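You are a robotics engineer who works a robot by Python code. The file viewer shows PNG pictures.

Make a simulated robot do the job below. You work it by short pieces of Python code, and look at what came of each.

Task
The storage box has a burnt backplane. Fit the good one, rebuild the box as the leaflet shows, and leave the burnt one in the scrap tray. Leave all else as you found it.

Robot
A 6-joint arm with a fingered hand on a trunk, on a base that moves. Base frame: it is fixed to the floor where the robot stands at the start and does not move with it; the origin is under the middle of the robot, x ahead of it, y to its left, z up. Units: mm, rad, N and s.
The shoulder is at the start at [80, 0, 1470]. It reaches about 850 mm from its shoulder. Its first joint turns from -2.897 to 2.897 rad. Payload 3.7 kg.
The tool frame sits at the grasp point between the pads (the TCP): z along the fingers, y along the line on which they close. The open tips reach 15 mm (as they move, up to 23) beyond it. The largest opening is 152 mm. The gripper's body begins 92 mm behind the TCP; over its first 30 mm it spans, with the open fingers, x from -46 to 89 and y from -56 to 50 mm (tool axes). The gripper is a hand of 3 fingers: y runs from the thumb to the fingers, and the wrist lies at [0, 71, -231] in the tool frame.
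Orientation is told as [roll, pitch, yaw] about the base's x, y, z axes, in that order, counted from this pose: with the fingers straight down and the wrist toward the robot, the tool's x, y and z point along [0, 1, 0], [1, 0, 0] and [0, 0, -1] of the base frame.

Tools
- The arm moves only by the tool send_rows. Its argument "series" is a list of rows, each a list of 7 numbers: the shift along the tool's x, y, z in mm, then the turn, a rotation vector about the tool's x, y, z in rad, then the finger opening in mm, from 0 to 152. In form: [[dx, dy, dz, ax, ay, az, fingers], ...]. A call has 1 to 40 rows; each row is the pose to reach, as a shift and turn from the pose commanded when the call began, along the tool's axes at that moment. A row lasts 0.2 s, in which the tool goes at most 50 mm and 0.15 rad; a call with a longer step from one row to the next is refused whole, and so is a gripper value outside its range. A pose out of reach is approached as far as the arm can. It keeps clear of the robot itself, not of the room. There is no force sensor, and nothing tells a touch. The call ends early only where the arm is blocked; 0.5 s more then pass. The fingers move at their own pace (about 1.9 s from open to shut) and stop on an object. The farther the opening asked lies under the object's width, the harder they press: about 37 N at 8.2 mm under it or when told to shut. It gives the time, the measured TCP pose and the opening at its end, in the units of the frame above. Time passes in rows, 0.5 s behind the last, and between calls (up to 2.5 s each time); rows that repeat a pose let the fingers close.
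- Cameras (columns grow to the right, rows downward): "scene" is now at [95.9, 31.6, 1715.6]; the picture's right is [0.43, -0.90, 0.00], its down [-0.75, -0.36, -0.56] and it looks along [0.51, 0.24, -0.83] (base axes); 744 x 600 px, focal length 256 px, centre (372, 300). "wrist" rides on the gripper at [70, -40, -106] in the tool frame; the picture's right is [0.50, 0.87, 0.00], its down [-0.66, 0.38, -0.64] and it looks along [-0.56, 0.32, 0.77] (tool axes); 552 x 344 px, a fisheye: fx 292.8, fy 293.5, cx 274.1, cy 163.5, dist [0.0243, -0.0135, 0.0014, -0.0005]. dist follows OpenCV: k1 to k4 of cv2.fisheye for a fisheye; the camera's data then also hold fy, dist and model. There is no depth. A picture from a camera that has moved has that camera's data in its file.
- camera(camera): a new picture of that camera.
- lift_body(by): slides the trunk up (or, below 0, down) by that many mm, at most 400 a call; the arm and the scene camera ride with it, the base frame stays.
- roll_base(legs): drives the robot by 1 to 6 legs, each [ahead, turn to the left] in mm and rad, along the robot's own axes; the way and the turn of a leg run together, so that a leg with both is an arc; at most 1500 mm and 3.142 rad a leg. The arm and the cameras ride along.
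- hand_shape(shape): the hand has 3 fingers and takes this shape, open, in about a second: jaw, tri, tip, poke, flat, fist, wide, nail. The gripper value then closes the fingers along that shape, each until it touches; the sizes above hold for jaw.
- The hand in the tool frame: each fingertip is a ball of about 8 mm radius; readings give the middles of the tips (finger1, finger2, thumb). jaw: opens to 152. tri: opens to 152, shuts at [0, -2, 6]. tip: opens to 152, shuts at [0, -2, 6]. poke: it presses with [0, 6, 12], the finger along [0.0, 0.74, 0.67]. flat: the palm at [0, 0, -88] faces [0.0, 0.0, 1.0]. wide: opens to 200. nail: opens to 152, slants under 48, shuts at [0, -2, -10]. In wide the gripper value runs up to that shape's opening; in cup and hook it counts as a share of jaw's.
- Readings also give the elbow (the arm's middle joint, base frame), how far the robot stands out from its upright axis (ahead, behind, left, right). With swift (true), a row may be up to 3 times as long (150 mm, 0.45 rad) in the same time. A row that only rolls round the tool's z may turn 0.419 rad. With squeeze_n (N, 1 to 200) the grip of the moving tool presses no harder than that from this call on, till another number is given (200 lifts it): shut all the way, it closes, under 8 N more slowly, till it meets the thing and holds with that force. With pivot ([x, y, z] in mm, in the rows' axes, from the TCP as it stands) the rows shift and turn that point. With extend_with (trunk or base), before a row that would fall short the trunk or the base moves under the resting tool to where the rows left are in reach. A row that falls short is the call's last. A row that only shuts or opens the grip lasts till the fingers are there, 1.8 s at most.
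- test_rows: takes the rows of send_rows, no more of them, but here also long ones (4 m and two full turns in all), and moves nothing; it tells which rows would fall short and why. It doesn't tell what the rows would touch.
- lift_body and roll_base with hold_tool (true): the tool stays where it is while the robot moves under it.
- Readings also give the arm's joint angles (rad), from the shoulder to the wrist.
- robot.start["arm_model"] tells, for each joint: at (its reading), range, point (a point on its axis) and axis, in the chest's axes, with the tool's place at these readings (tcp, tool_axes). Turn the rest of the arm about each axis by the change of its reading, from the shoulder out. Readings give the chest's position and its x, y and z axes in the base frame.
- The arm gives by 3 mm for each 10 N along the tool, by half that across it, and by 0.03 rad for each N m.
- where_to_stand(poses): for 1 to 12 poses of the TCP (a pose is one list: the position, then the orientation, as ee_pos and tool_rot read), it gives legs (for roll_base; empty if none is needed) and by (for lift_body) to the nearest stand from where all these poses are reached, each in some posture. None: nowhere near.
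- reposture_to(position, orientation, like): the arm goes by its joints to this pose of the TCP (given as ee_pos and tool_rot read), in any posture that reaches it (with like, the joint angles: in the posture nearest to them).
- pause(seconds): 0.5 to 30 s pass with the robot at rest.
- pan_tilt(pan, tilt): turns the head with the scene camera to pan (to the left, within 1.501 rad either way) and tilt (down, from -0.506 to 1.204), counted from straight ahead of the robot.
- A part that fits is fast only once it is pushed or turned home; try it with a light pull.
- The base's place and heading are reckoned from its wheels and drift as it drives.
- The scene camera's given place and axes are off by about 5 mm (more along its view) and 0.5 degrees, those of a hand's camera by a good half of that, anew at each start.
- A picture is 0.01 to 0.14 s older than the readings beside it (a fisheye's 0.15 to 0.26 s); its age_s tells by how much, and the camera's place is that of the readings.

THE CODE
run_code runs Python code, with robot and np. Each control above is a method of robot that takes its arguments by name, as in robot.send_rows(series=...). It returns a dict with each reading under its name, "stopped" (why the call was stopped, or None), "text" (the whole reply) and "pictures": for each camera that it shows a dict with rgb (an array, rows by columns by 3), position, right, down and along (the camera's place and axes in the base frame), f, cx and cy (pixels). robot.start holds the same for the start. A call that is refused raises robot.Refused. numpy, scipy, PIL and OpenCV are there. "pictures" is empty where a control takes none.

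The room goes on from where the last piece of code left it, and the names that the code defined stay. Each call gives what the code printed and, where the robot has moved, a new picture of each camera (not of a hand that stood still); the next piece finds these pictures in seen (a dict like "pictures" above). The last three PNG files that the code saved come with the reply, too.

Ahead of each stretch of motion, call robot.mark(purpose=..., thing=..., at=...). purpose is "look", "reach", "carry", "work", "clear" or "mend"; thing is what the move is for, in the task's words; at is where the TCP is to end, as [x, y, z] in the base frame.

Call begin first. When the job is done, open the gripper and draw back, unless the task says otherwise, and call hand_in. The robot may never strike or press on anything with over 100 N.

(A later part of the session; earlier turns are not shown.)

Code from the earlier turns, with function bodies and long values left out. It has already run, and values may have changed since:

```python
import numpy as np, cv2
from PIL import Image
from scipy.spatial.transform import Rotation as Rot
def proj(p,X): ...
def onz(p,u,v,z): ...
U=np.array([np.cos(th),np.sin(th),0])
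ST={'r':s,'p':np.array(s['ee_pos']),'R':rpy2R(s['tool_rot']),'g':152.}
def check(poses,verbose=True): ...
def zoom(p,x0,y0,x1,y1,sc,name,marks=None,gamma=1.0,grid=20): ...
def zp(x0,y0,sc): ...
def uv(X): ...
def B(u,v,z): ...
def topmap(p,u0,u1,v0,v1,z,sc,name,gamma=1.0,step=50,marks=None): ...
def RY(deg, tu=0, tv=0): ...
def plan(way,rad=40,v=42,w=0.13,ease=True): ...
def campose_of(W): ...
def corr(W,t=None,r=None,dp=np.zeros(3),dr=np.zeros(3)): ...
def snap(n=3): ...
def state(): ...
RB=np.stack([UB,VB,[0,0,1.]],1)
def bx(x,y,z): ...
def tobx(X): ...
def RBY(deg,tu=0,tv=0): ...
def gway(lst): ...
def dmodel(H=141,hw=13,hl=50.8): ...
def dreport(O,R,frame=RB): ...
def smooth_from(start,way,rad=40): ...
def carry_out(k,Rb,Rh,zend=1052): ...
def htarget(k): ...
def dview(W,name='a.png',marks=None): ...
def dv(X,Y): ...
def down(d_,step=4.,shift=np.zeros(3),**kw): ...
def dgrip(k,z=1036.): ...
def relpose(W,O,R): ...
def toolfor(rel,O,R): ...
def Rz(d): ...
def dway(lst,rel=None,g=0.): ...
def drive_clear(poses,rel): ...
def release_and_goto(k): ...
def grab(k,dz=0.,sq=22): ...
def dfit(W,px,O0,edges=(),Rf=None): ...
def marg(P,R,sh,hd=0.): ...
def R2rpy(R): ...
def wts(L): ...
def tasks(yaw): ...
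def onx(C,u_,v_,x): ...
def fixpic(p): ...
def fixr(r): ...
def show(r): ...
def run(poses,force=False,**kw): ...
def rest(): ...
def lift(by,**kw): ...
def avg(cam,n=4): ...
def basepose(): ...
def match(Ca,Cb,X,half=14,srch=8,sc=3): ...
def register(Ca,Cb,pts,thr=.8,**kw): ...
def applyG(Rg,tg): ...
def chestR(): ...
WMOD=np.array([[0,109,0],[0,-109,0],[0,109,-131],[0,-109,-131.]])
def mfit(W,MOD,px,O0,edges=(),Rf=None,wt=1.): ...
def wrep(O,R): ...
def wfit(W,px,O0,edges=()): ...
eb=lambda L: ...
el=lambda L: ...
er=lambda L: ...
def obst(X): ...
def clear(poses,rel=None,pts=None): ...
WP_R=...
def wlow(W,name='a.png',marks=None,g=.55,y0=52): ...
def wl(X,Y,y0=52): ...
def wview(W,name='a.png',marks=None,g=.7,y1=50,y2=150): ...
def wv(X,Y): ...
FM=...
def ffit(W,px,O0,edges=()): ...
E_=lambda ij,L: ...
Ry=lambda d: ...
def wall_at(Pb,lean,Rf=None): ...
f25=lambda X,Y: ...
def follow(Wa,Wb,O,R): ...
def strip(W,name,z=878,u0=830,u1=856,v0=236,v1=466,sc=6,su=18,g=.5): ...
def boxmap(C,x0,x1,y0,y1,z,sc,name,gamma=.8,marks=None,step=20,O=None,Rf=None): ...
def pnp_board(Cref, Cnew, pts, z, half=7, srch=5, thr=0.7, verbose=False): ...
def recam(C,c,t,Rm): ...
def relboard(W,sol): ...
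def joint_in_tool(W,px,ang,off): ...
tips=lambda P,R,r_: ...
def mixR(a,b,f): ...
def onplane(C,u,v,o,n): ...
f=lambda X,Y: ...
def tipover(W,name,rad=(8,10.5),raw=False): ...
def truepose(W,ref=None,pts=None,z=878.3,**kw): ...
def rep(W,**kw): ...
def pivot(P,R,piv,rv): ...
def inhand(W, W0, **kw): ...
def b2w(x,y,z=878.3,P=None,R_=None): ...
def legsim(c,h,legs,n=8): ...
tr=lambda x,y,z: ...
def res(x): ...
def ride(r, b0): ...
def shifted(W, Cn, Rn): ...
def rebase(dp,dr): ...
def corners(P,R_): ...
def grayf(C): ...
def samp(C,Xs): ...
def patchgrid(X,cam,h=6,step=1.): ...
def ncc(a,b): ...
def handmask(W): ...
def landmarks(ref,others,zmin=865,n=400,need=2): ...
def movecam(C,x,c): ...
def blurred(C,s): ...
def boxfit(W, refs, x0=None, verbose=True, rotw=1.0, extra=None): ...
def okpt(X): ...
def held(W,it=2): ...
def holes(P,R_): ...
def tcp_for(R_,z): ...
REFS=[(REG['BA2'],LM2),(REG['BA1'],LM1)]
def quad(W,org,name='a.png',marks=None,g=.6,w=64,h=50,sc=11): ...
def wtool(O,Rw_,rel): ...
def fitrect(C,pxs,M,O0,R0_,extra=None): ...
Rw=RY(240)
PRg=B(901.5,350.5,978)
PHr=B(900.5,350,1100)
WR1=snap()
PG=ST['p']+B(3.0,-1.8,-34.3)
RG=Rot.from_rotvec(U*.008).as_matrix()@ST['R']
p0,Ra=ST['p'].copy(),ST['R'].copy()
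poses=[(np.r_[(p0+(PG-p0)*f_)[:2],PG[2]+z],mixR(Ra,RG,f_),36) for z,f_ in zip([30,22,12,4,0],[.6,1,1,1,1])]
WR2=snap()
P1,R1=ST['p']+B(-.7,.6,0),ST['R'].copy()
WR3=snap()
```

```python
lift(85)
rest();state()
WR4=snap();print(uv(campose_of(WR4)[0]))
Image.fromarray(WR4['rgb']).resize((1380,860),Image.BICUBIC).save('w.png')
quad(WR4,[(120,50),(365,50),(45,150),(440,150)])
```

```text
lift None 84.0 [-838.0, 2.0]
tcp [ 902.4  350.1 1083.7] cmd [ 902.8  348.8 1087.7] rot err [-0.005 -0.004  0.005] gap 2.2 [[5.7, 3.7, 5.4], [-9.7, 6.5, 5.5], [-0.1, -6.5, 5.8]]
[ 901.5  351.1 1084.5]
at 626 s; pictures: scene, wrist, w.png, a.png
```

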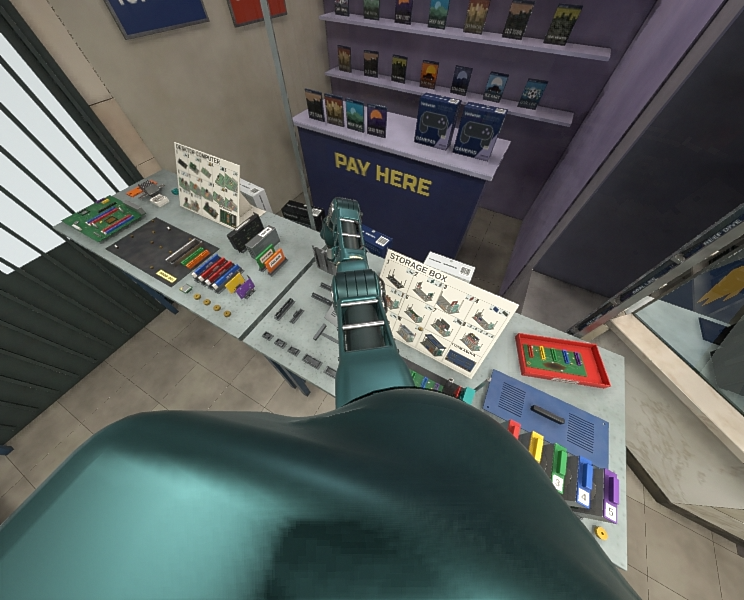

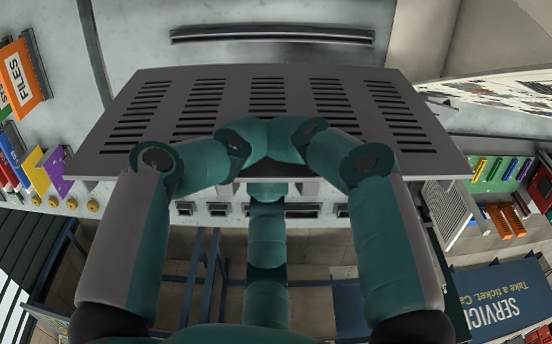

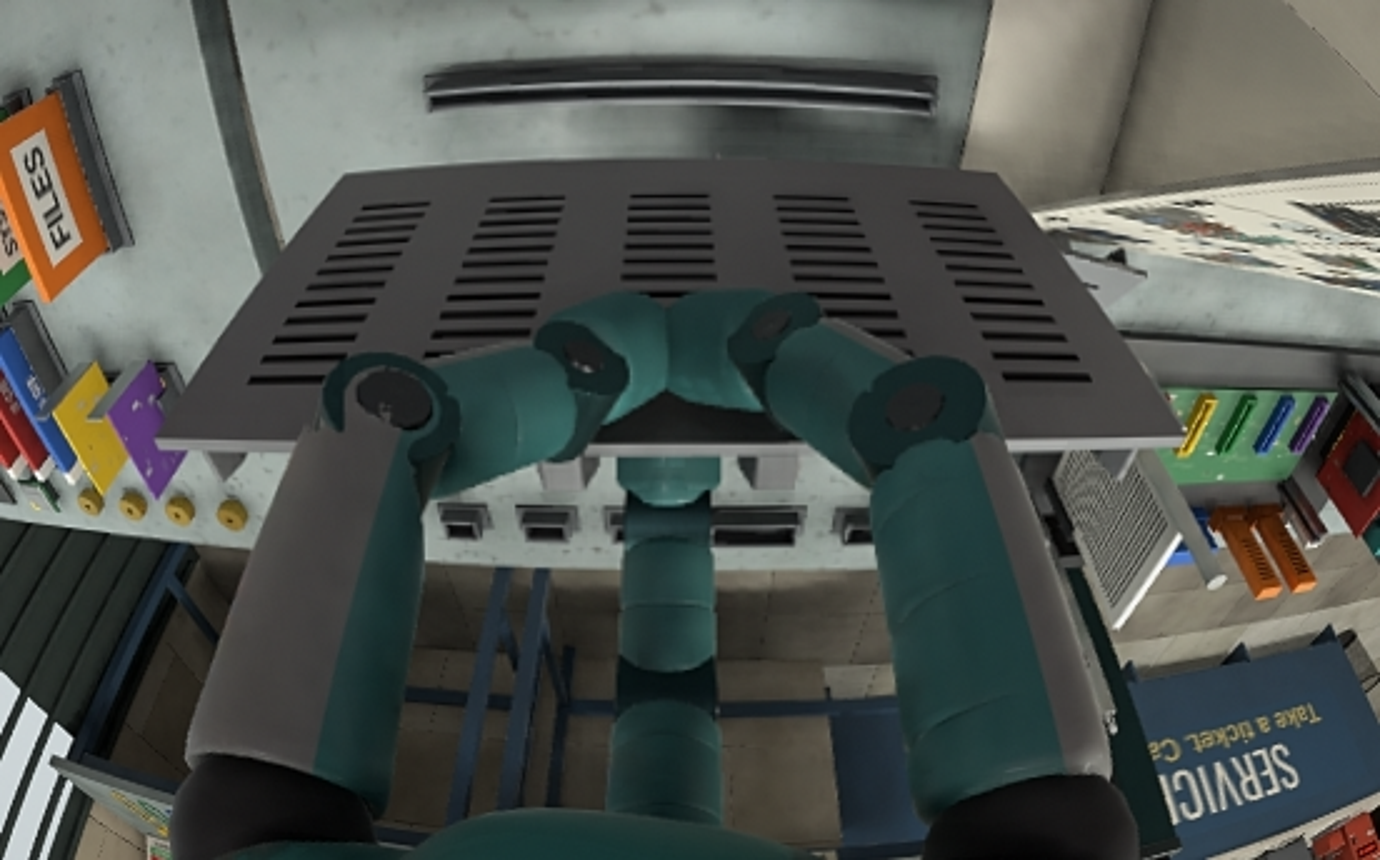

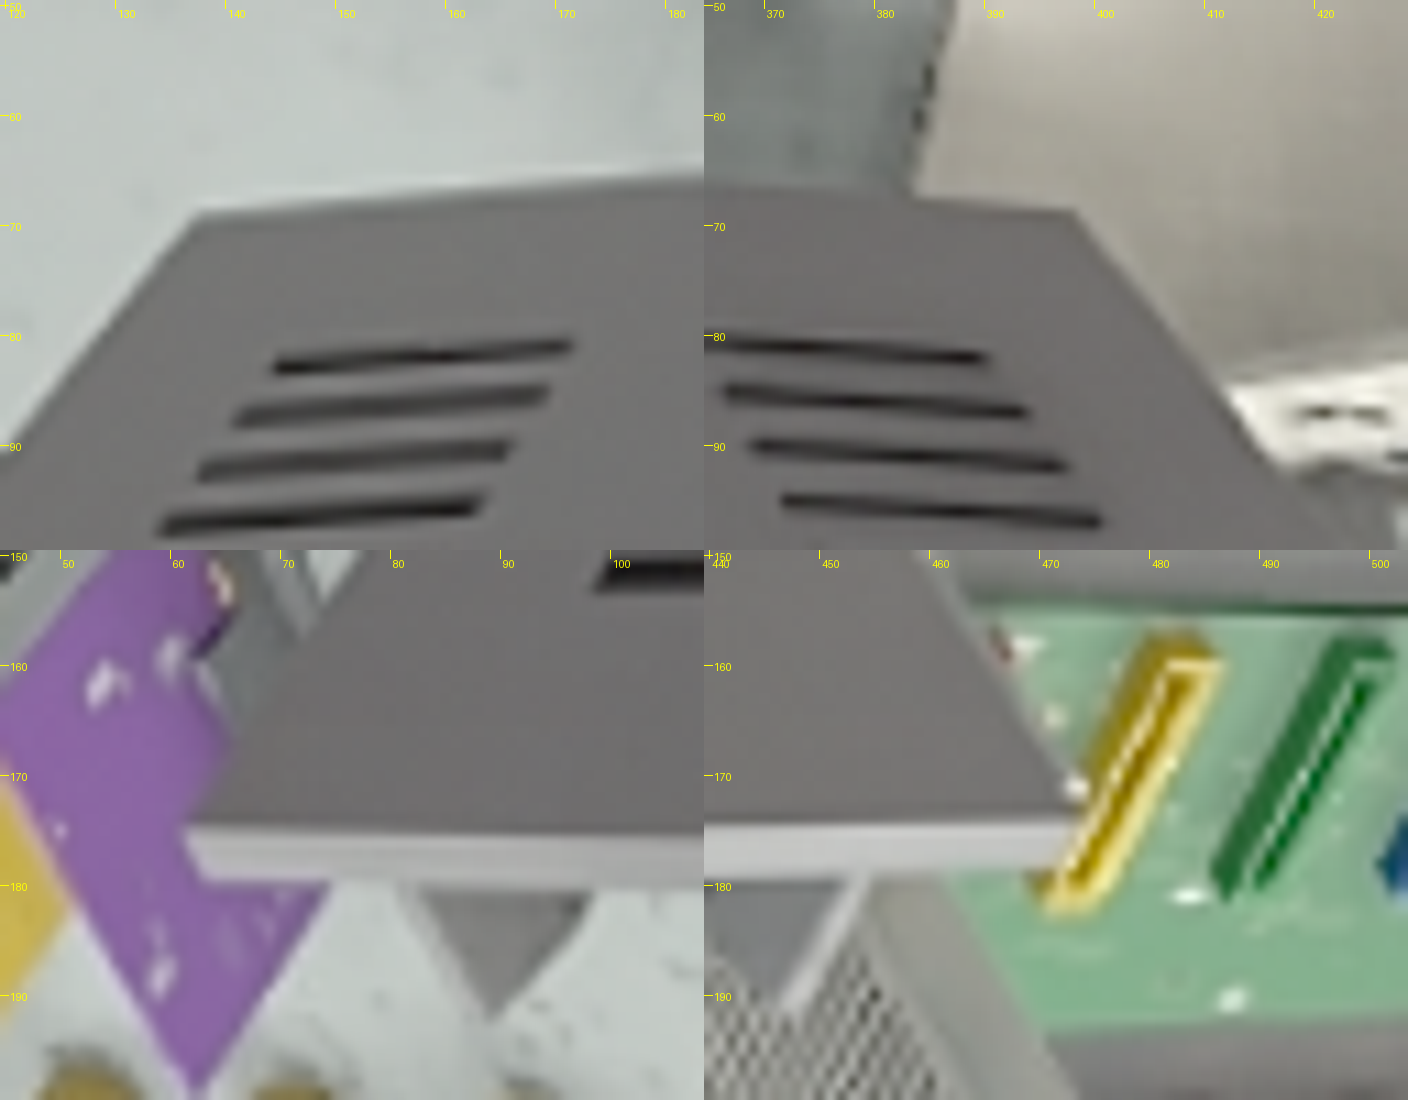

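```python
OR_,RR_=wfit(WR4,{0:wv(183,826),1:wv(1086,818),2:wv(196,213),3:wv(1073,210)},B(900,351,1094))
pc,Rc=campose_of(WR4);RELR=(Rc.T@(OR_-pc),Rc.T@RR_);print(np.degrees(Rot.from_matrix(RB.T@RBY(240)@RELR[1]).as_rotvec()).round(2),(RB.T@RBY(240)@RELR[0]).round(1))
Ptop,RWl=wtool(bx(55.5,21.5,1068),RB,RELR)
way=[(B(815,290,1082),RWl,0),(B(803,200,1078),RWl,0),(B(803,-28,1072),RWl,0),(Ptop+[0,0,6],RWl,0),(Ptop,RWl,0)]
poses=plan(way,rad=[35,35,20,5],v=42)
print(tobx(Ptop),[uv(p_[0]).tolist() for p_ in poses]);check(poses);m=clear(poses,RELR,WP_R)
assert m>5
run(poses)
rest();state()
WR5=snap()
pc,Rc=campose_of(WR5);Of,Rf_=pc+Rc@RELR[0],Rc@RELR[1];wrep(Of,Rf_)
Image.fromarray(WR5['rgb']).resize((1380,860),Image.BICUBIC).save('w.png')
quad(WR5,[(110,35),(365,35),(45,150),(440,150)],marks=proj(corr(WR5),Of+WMOD@Rf_.T))
```

```text
top [ 898.4  350.6 1094.3] [ 197.   401.2 1094.3] rot(box) deg [ 1.21 -2.69 -0.22] BL [905.1 462.2 971.8] [203.2 512.8 971.8] BR [903.4 244.3 967.2] [202.5 294.8 967.2]
res 0.16 0.11
[ 1.05 -2.52 -0.64] [-3.1 -0.5  9.8]
[  58.1   21.8 1058. ] [[891.8, 341.4, 1087.0], [868.1, 325.6, 1085.4], [836.9, 304.1, 1083.4], [815.0, 273.7, 1081.4], [807.9, 236.5, 1079.6], [804.1, 198.7, 1078.1], [803.0, 160.8, 1077.0], [803.0, 122.8, 1076.0], [803.0, 84.8, 1075.0], [803.0, 46.9, 1074.0], [803.0, 8.9, 1073.0], [794.2, -25.8, 1070.5], [766.5, -28.1, 1065.6], [757.8, -28.1, 1058.0]]
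rows 14 margin 0.083 max dq 0.24 bad [] q end [ 0.14  0.2   0.    2.08  0.65 -1.91  2.35]
{'hand post': 33.3, 'part post': 21.8, 'part filter': 9.3, 'part fan': 23.2, 'part slotposts': 13.5, 'part leaf': 12.5}
rows 14 margin 0.083 max dq 0.24 bad [] q end [ 0.14  0.2   0.    2.08  0.65 -1.91  2.35]
{'stopped': None, 't': 629.0, 'finger_gap': 2.0, 'joint angles': [0.133, 0.199, 0.0, 2.077, 0.635, -1.906, 2.354], 'robot x, y, heading': [334.0, 12.7, 0.272]} chest z 1475.5
meas-cmd uv [-0.   3.2 -0.5] [-0.005  0.002 -0.003]
tcp [ 756.9  -26.  1058.5] cmd [ 757.8  -28.1 1058. ] rot err [-0.007  0.003 -0.003] gap 2.0 [[4.3, 3.1, 5.2], [-9.7, 6.5, 5.5], [-0.1, -6.5, 5.8]]
top [ 753.8  -25.1 1069.2] [  54.1   24.7 1069.2] rot(box) deg [-0.28  0.14 -0.18] BL [754.3  83.2 943.7] [ 54.2 133.1 943.7] BR [ 752.6 -134.8  944.8] [ 53.5 -84.9 944.8]
at 629 s; pictures: scene, wrist, w.png, a.png
```

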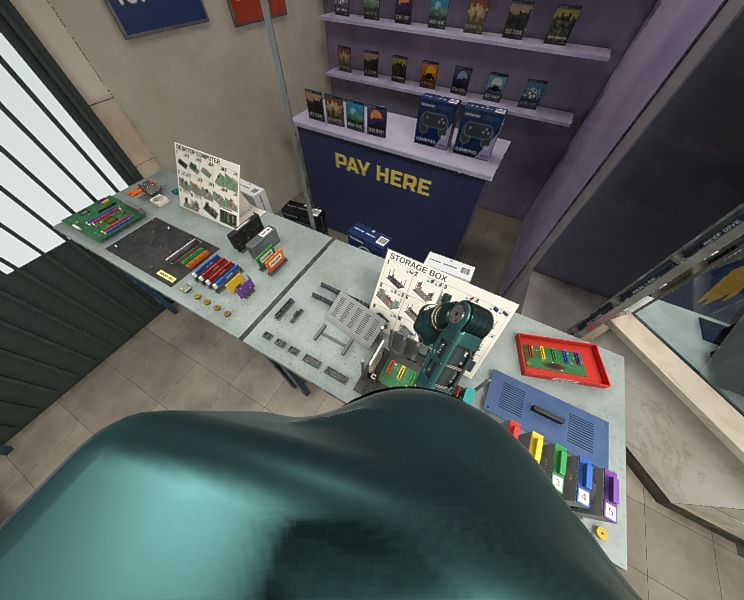

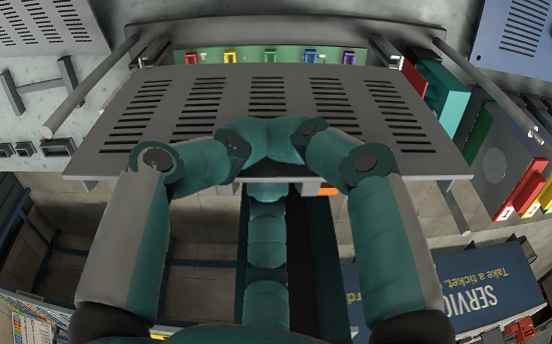

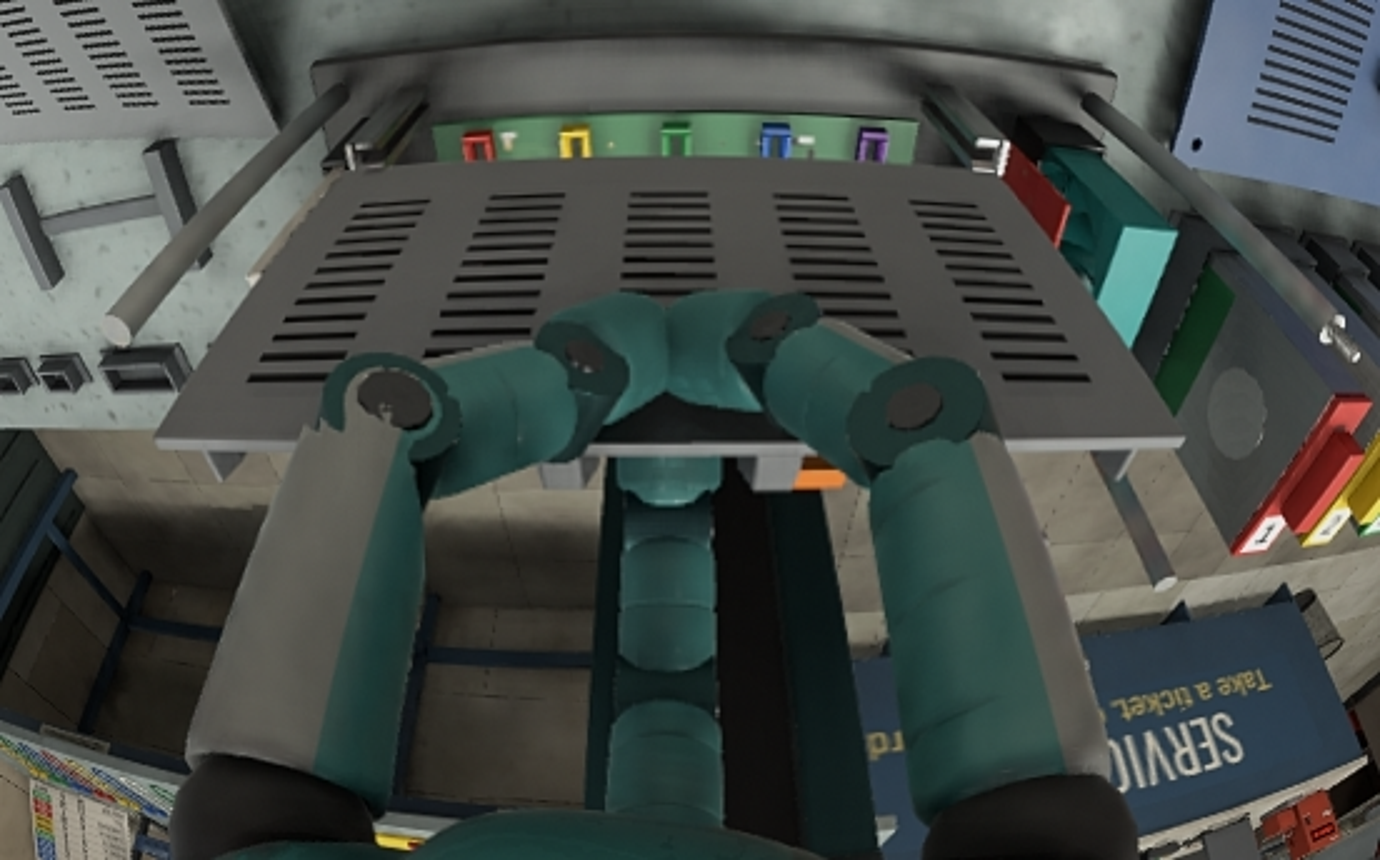

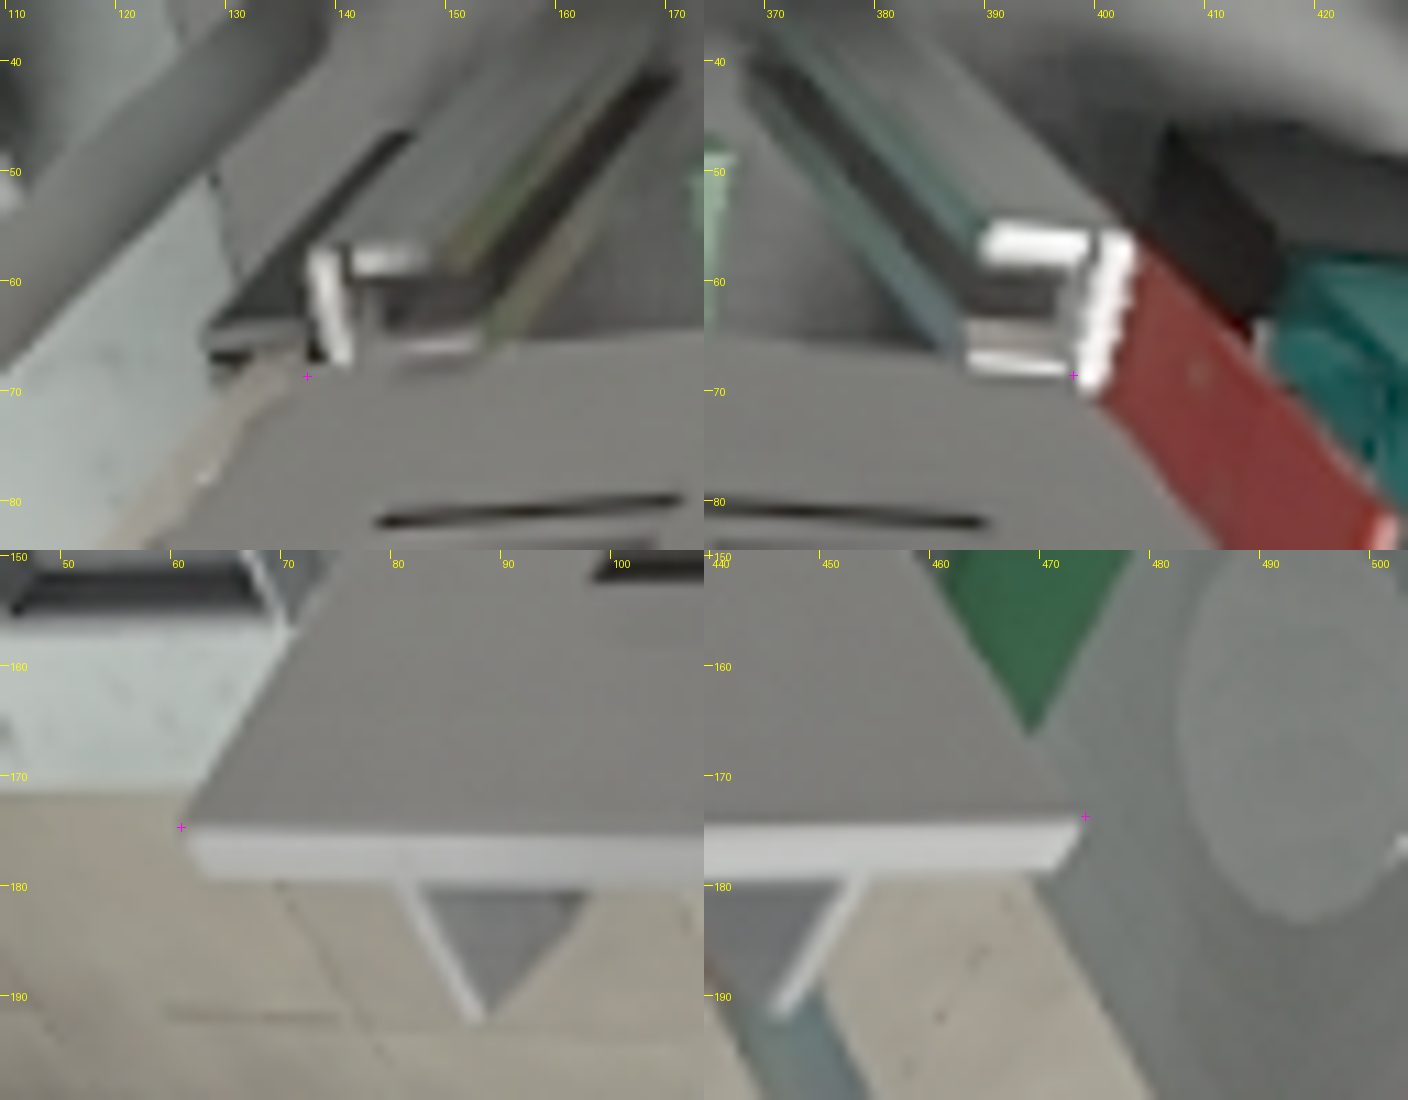

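```python
import inspect
print(WMOD, FM)
print(RELR)
zoom(WR5,0,0,552,344,2.5,'a.png',gamma=.7)
```

```text
[[   0.  109.    0.]
 [   0. -109.    0.]
 [   0.  109. -125.]
 [   0. -109. -125.]] [[   0.   109.     0. ]
 [   0.  -109.     0. ]
 [   0.   109.  -125. ]
 [   0.  -109.  -125. ]
 [  10.    93.3 -103.5]
 [  10.   -93.3 -103.5]
 [  10.    99.  -103.5]
 [  10.   -99.  -103.5]
 [  10.    66.8 -103.5]
 [  10.    66.8   -8. ]
 [  10.   -66.8 -103.5]
 [  10.   -66.8   -8. ]
 [  10.    53.2 -103.5]
 [  10.    53.2   -8. ]
 [  10.   -53.2 -103.5]
 [  10.   -53.2   -8. ]]
(array([-2.433,  1.955, -9.823]), array([[ 0.871, -0.491, -0.029],
       [-0.489, -0.871,  0.038],
       [-0.044, -0.019, -0.999]]))
at 629 s; pictures: a.png
```

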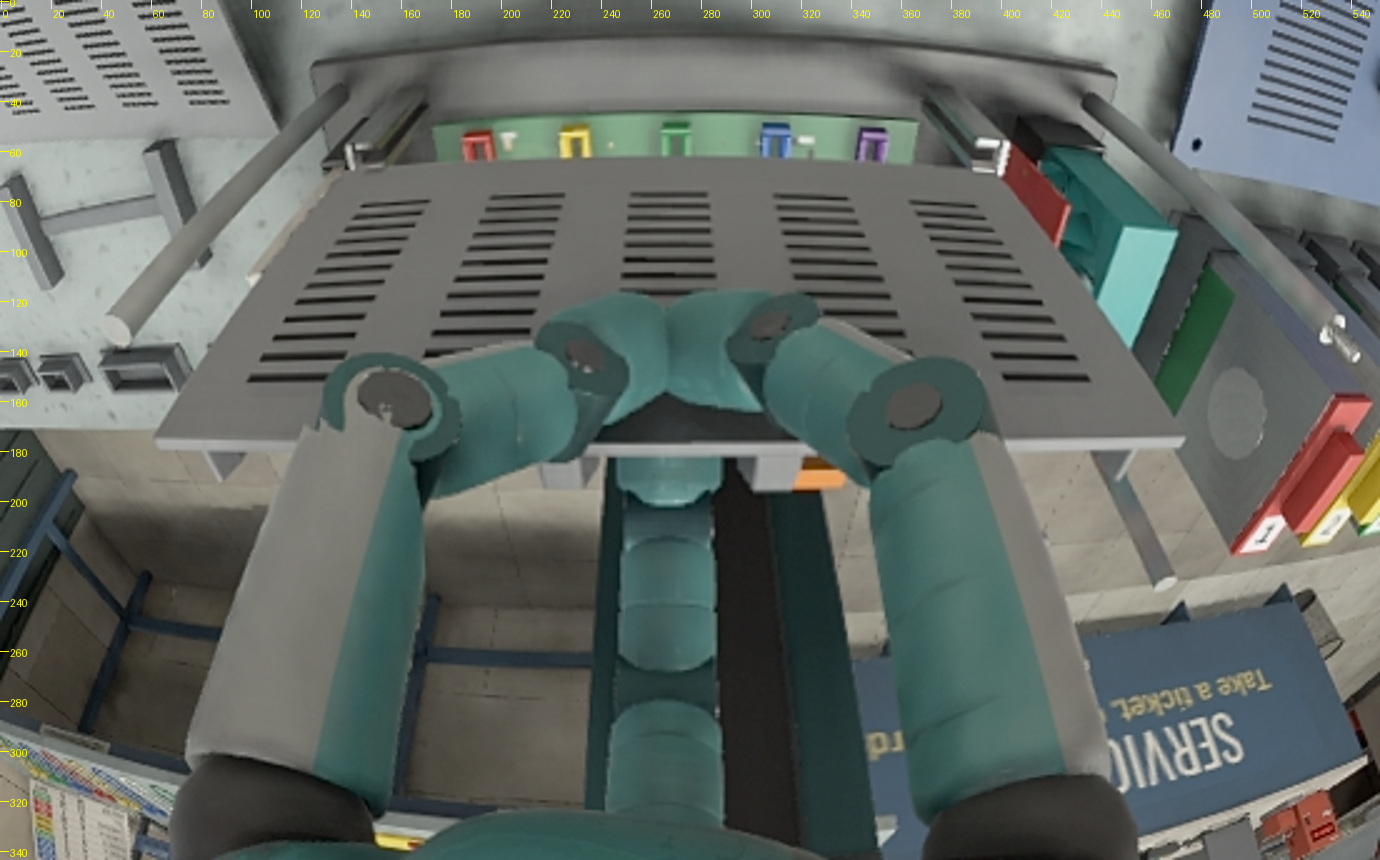

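```python
zoom(WR5,116,28,186,88,18,'a.png',gamma=.7,grid=5)
zoom(WR5,356,28,426,88,18,'b.png',gamma=.7,grid=5)
C5=corr(WR5)
print(tobx(C5['position']))
try:
    P_,R_,C5b=boxfit(WR5,REFS)
except Exception as e: print(e)
```

```text
[ 146.3   24.3 1160.4]
boxfit 30 / 38 corr [ 1.89 -0.76 -0.84  0.83  0.72  0.7 ] true [  58.6   24.2 1058.4] true-cmd [0.5 2.4 0.4] rot-cmd [0.003 0.01  0.004]
at 629 s; pictures: a.png, b.png
```

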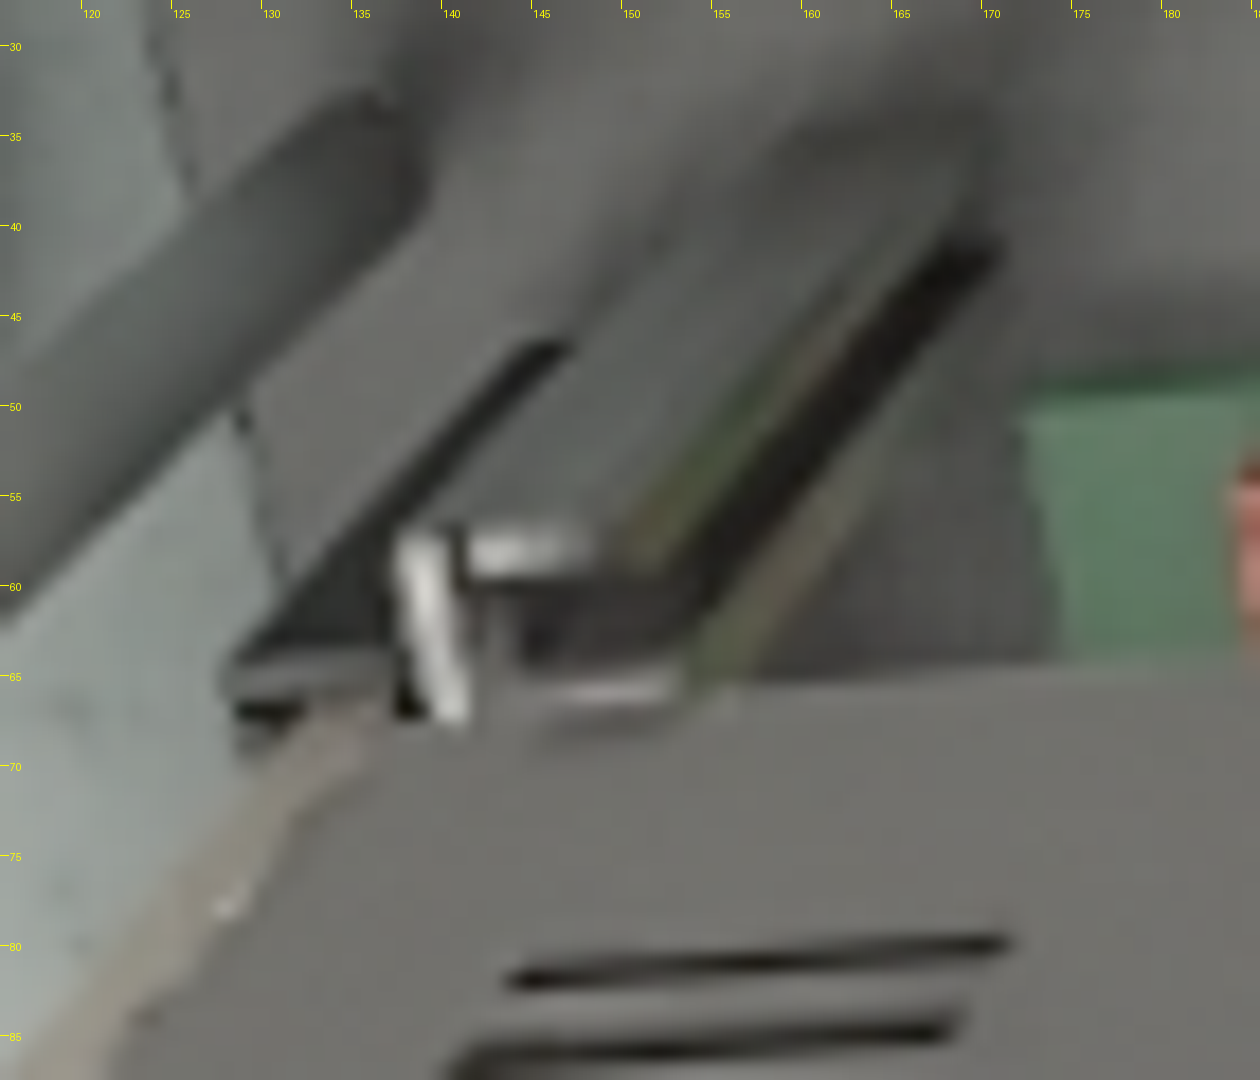

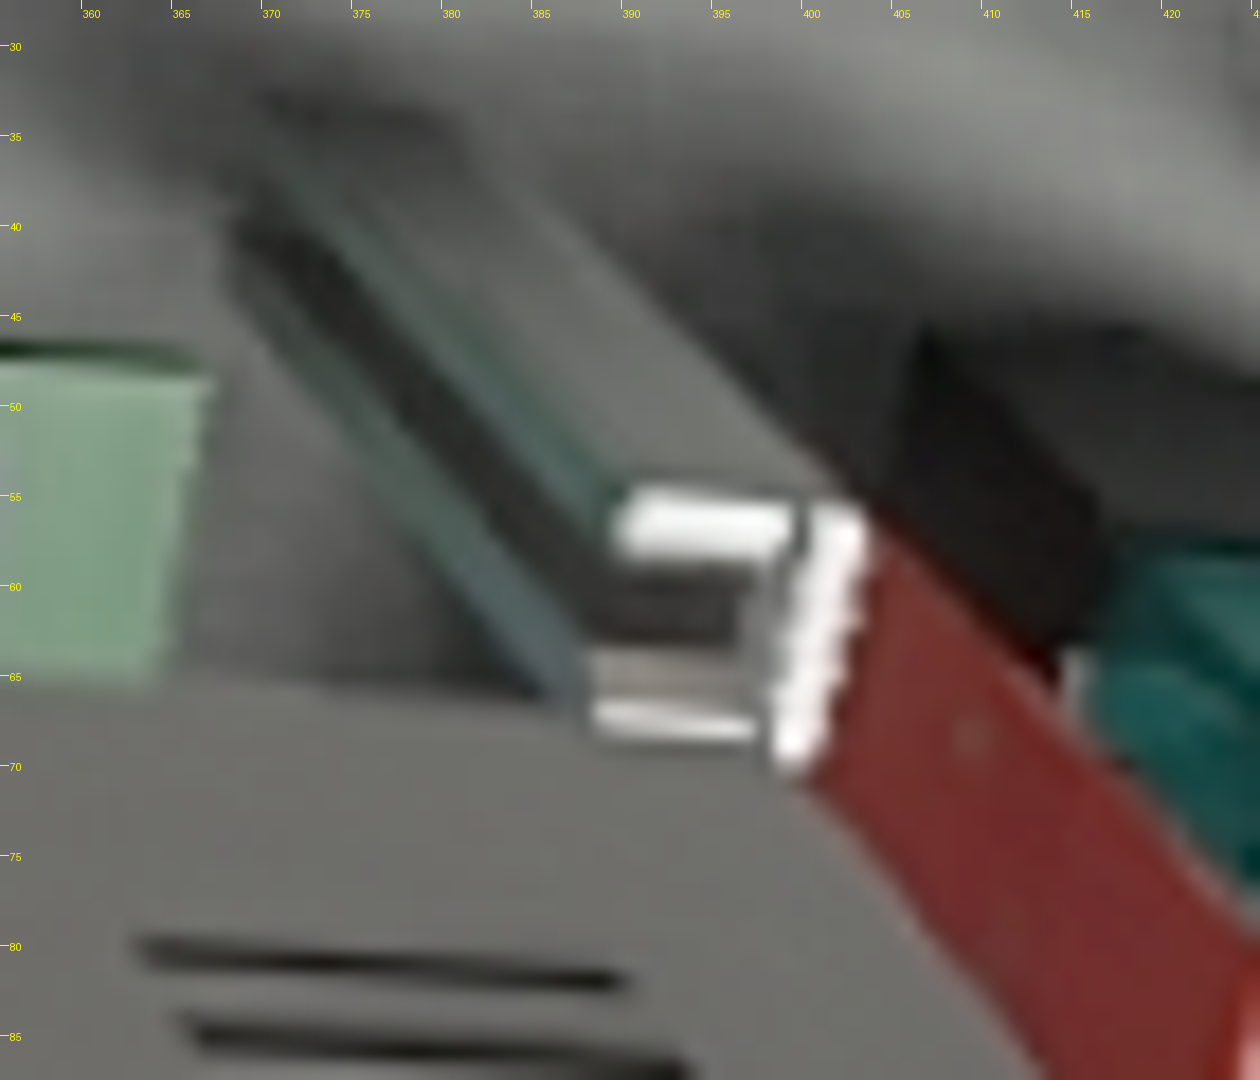

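```python
zl=zp(116,28,18);zr=zp(356,28,18)
for nm,Cc in (('raw',C5),('fit',C5b)):
    print(nm)
    for lab,q in (('L back lip top edge',zl(530,528)),('L back lip low edge',zl(530,577)),('L front lip start',zl(610,672)),('L front lip bright',zl(610,692)),('L web lip outer',zl(408,620)),('L web lip inner',zl(455,620)),('L web in2',zl(515,620)),
              ('R back lip top',zr(710,492)),('R back lip low',zr(710,560)),('R front lip start',zr(670,648)),('R front bright',zr(670,722)),('R web outer',zr(850,620)),('R web inner',zr(785,620)),('R web in2',zr(742,620))):
        print(lab,np.round(q,1),tobx(onz(Cc,*q,933.)))
    pc,Rc=campose_of(WR5)
    if nm=='fit': pc,Rc=P_,R_
    O_=pc+Rc@RELR[0];Rw=Rc@RELR[1]
    wrep(O_,Rw)
    print(proj(Cc,O_+WMOD@Rw.T).round(1))
```

```text
raw
L back lip top edge [144.9  56.8] [ 60.1 128.8 933. ]
L back lip low edge [144.9  59.6] [ 57.6 129.4 933. ]
L front lip start [149.4  64.8] [ 52.2 126.3 933. ]
L front lip bright [149.4  65.9] [ 51.2 126.5 933. ]
L web lip outer [138.2  61.9] [ 56.  136.3 933. ]
L web lip inner [140.8  61.9] [ 55.7 133.8 933. ]
L web in2 [144.1  61.9] [ 55.4 130.7 933. ]
R back lip top [394.9  54.8] [ 61.3 -84.8 933. ]
R back lip low [394.9  58.6] [ 57.7 -85.6 933. ]
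R front lip start [392.7  63.5] [ 52.9 -84.5 933. ]
R front bright [392.7  67.6] [ 49.  -85.4 933. ]
R web outer [402.7  61.9] [ 55.3 -93.8 933. ]
R web inner [399.1  61.9] [ 55.  -90.3 933. ]
R web in2 [396.7  61.9] [ 54.8 -88.  933. ]
top [ 753.8  -25.1 1069.2] [  54.1   24.7 1069.2] rot(box) deg [-0.28  0.14 -0.18] BL [754.3  83.2 943.7] [ 54.2 133.1 943.7] BR [ 752.6 -134.8  944.8] [ 53.5 -84.9 944.8]
[[ 61.  174.7]
 [474.2 173.8]
 [137.5  68.7]
 [398.1  68.7]]
fit
L back lip top edge [144.9  56.8] [ 60.3 129.1 933. ]
L back lip low edge [144.9  59.6] [ 57.8 129.7 933. ]
L front lip start [149.4  64.8] [ 52.4 126.6 933. ]
L front lip bright [149.4  65.9] [ 51.4 126.8 933. ]
L web lip outer [138.2  61.9] [ 56.2 136.6 933. ]
L web lip inner [140.8  61.9] [ 55.9 134.1 933. ]
L web in2 [144.1  61.9] [ 55.6 130.9 933. ]
R back lip top [394.9  54.8] [ 63.7 -83.7 933. ]
R back lip low [394.9  58.6] [ 60.2 -84.5 933. ]
R front lip start [392.7  63.5] [ 55.4 -83.4 933. ]
R front bright [392.7  67.6] [ 51.4 -84.4 933. ]
R web outer [402.7  61.9] [ 57.9 -92.6 933. ]
R web inner [399.1  61.9] [ 57.5 -89.2 933. ]
R web in2 [396.7  61.9] [ 57.2 -86.9 933. ]
top [ 755.7  -26.  1068.4] [  56.1   23.9 1068.4] rot(box) deg [0.19 0.55 0.22] BL [754.6  83.4 943.8] [ 54.5 133.3 943.8] BR [ 754.5 -134.6  943. ] [ 55.3 -84.7 943. ]
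[[ 61.  174.7]
 [474.2 173.8]
 [137.5  68.7]
 [398.1  68.7]]
at 629 s; pictures: none, as the robot has not moved
```

```python
robot.mark(purpose="carry",thing="rear side wall",at=bx(59.8,21.5,985).tolist())
p=ST['p']+RB@np.array([1.8,-0.4,0])
run([(p+[0,0,-3.5],ST['R'],0),(p+[0,0,-7],ST['R'],0)])
rest();WR6=snap();C6=corr(WR6)
pc,Rc=campose_of(WR6);O_=pc+Rc@RELR[0];Rw=Rc@RELR[1];wrep(O_,Rw)
mk=proj(C6,O_+WMOD@Rw.T);print(mk.round(1))
zoom(WR6,112,28,182,88,18,'a.png',gamma=.7,grid=5,marks=mk)
zoom(WR6,360,28,430,88,18,'b.png',gamma=.7,grid=5,marks=mk)
P_,R_,C6b=boxfit(WR6,REFS)
```

```text
rows 2 margin 0.108 max dq 0.02 bad [] q end [ 0.14  0.2   0.    2.05  0.64 -1.89  2.33]
{'stopped': None, 't': 630.1, 'finger_gap': 2.0, 'joint angles': [0.134, 0.194, 0.0, 2.053, 0.63, -1.885, 2.337], 'robot x, y, heading': [334.0, 12.7, 0.272]} chest z 1475.1
meas-cmd uv [-0.8  1.8 -0.1] [-0.004  0.004 -0.004]
top [ 756.4  -26.5 1061.5] [  56.8   23.4 1061.5] rot(box) deg [-0.16  0.19 -0.16] BL [756.8  82.1 936.2] [ 56.7 132.  936.2] BR [ 755.2 -135.9  936.8] [ 56.1 -86.  936.8]
[[ 61.  174.7]
 [474.2 173.8]
 [137.5  68.7]
 [398.1  68.7]]
boxfit 39 / 49 corr [-0.51 -3.05 -3.76  1.43 -0.9  -0.7 ] true [  58.9   20.6 1047.8] true-cmd [-1.1 -0.8 -3.3] rot-cmd [ 0.012 -0.006 -0.01 ]
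at 631 s; pictures: scene, wrist, a.png, b.png
```

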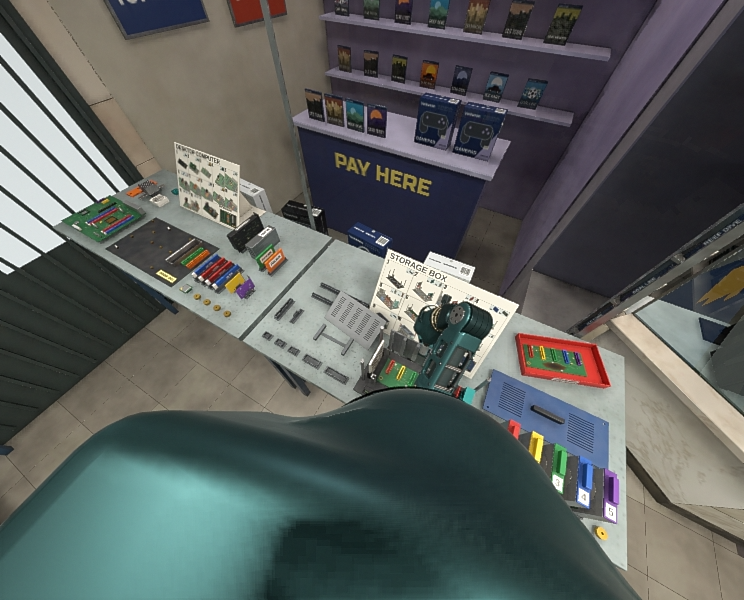

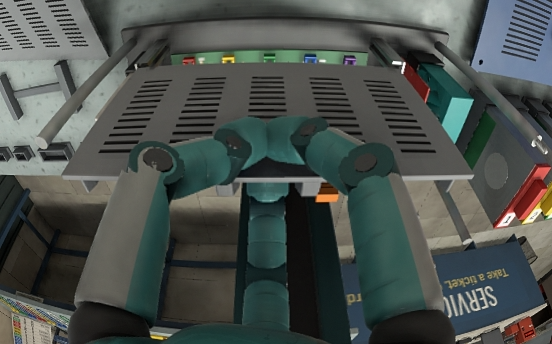

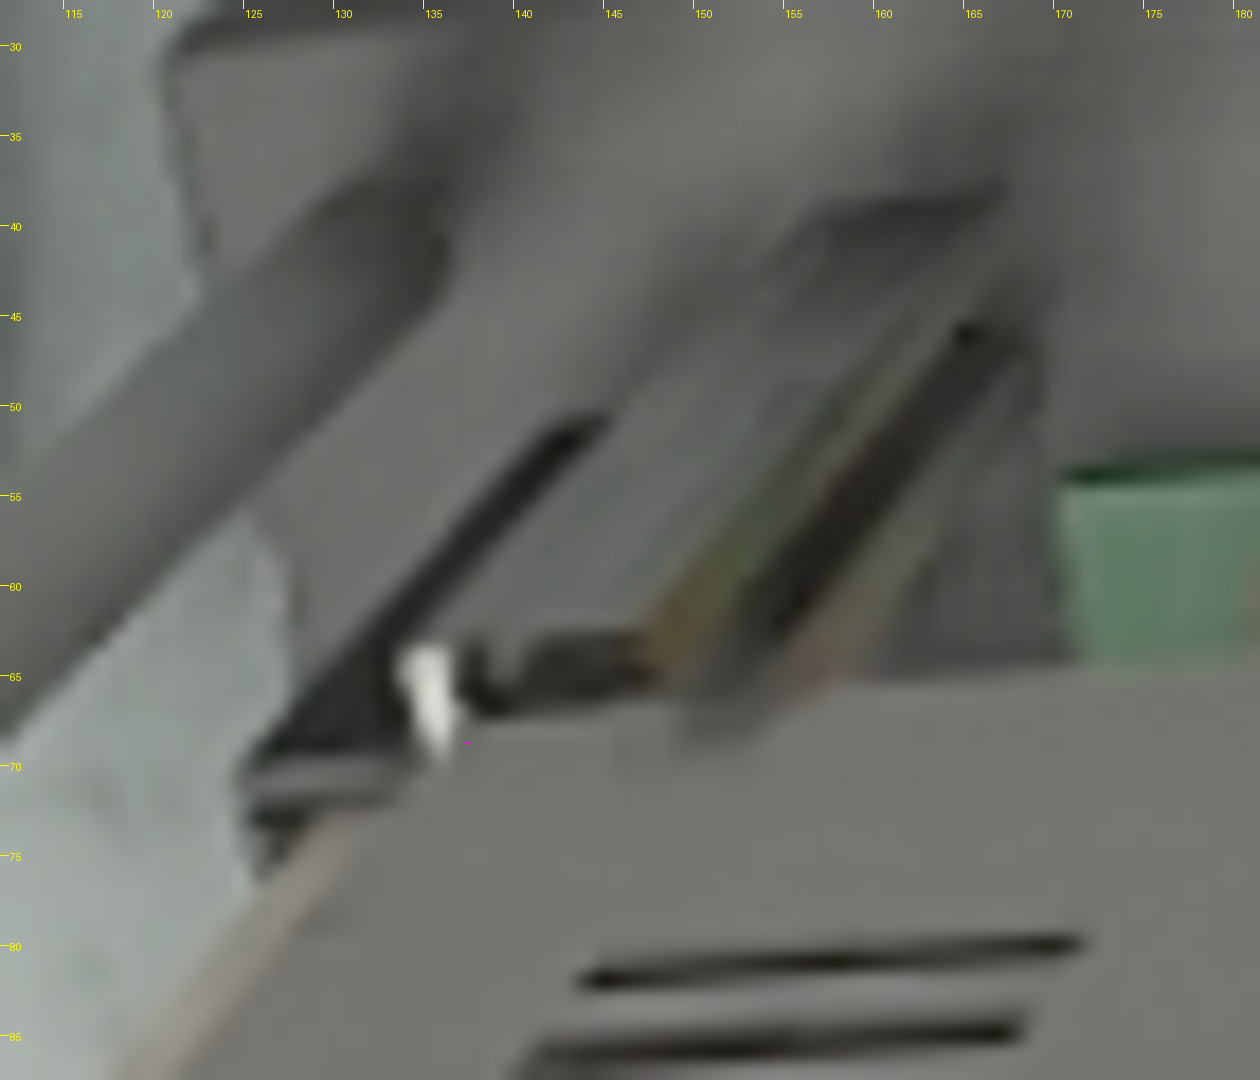

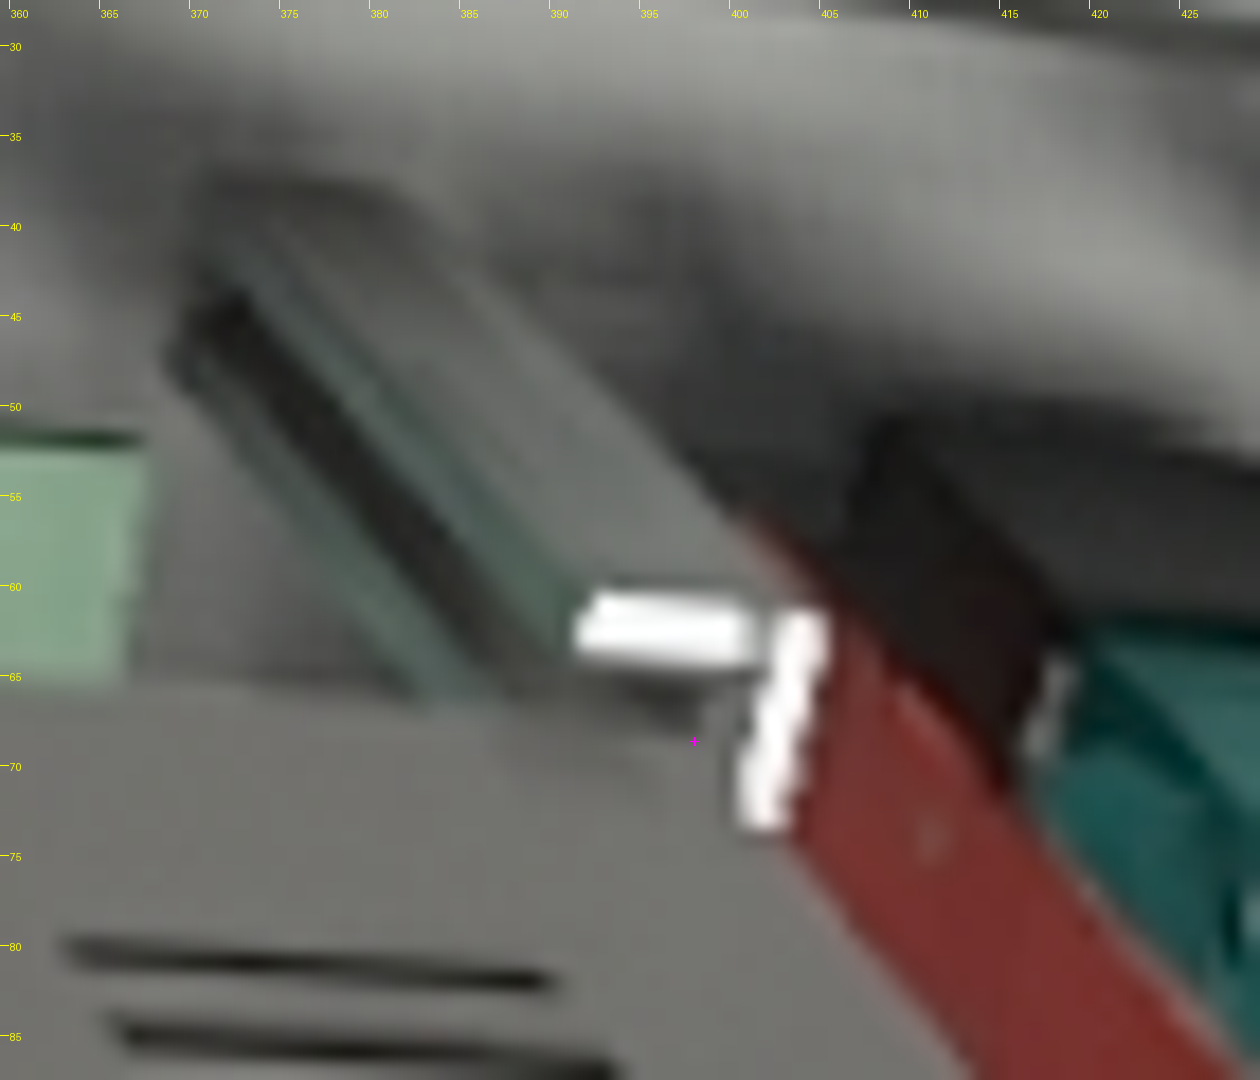

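```python
zl=zp(112,28,18);zr=zp(360,28,18)
for lab,q in (('L back lip top edge',zl(570,635)),('L web lip top',zl(428,648)),('L web lip outer',zl(405,700)),('L web lip inner',zl(452,700)),
              ('R back lip top',zr(670,595)),('R back lip low',zr(670,662)),('R web top',zr(800,612)),('R web bottom',zr(765,828)),('R web outer',zr(813,700)),('R web inner',zr(757,700)),('R web in2',zr(702,715))):
    print(lab,np.round(q,1),tobx(onz(C6,*q,933.)))
zl=zp(116,28,18);zr=zp(356,28,18)
for lab,q in (('L web top',zl(425,540)),('L web bottom',zl(455,725)),('R web top',zr(838,507)),('R web bottom',zr(793,765))):
    print('5',lab,np.round(q,1),tobx(onz(C5,*q,933.)))
```

```text
L back lip top edge [143.2  62.8] [ 60.3 127.1 933. ]
L web lip top [135.3  63.5] [ 60.4 134.5 933. ]
L web lip outer [134.   66.4] [ 57.8 136.4 933. ]
L web lip inner [136.6  66.4] [ 57.6 133.9 933. ]
R back lip top [396.7  60.6] [ 61.8 -84.9 933. ]
R back lip low [396.7  64.3] [ 58.4 -85.7 933. ]
R web top [403.9  61.5] [ 61.6 -91.8 933. ]
R web bottom [402.   73.5] [ 50.2 -92.8 933. ]
R web outer [404.7  66.4] [ 57.2 -93.6 933. ]
R web inner [401.6  66.4] [ 56.9 -90.7 933. ]
R web in2 [398.5  67.2] [ 55.8 -88.  933. ]
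5 L web top [139.1  57.5] [ 60.1 134.4 933. ]
5 L web bottom [140.8  67.8] [ 50.2 135.1 933. ]
5 R web top [402.1  55.7] [ 61.2 -91.8 933. ]
5 R web bottom [399.6  70. ] [ 47.2 -92.6 933. ]
at 631 s; pictures: none, as the robot has not moved
```

```python
p,Rn=pivot(ST['p'],ST['R'],O_,np.array([0,0,0.005]));p=p+RB@np.array([-0.6,-1.3,0])
run([(p+[0,0,-1],Rn,0),(p+[0,0,-4],Rn,0),(p+[0,0,-8],Rn,0),(p+[0,0,-12],Rn,0),(p+[0,0,-16],Rn,0)])
rest();WR7=snap();C7=corr(WR7);state()
pc,Rc=campose_of(WR7);O_=pc+Rc@RELR[0];Rw=Rc@RELR[1];wrep(O_,Rw)
mk=proj(C7,O_+WMOD@Rw.T)
quad(WR7,[(105,45),(375,45),(40,145),(440,145)],marks=mk)
```

```text
rows 5 margin 0.117 max dq 0.02 bad [] q end [ 0.15  0.17  0.    2.02  0.63 -1.85  2.29]
{'stopped': None, 't': 631.9, 'finger_gap': 2.0, 'joint angles': [0.14, 0.169, 0.0, 2.016, 0.625, -1.841, 2.29], 'robot x, y, heading': [334.0, 12.7, 0.272]} chest z 1475.1
meas-cmd uv [ 0.6  1.9 -1.5] [-0.005  0.005  0.001]
tcp [ 759.6  -27.8 1033.8] cmd [ 759.   -29.8 1035. ] rot err [-0.006  0.003  0.   ] gap 2.0 [[4.3, 3.1, 5.2], [-9.7, 6.5, 5.5], [-0.1, -6.5, 5.8]]
top [ 755.6  -28.2 1045.2] [  56.    21.7 1045.2] rot(box) deg [-0.21  0.05  0.19] BL [755.6  80.3 919.8] [ 55.5 130.2 919.8] BR [ 755.4 -137.7  920.6] [ 56.2 -87.8 920.6]
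at 632 s; pictures: scene, wrist, a.png
```

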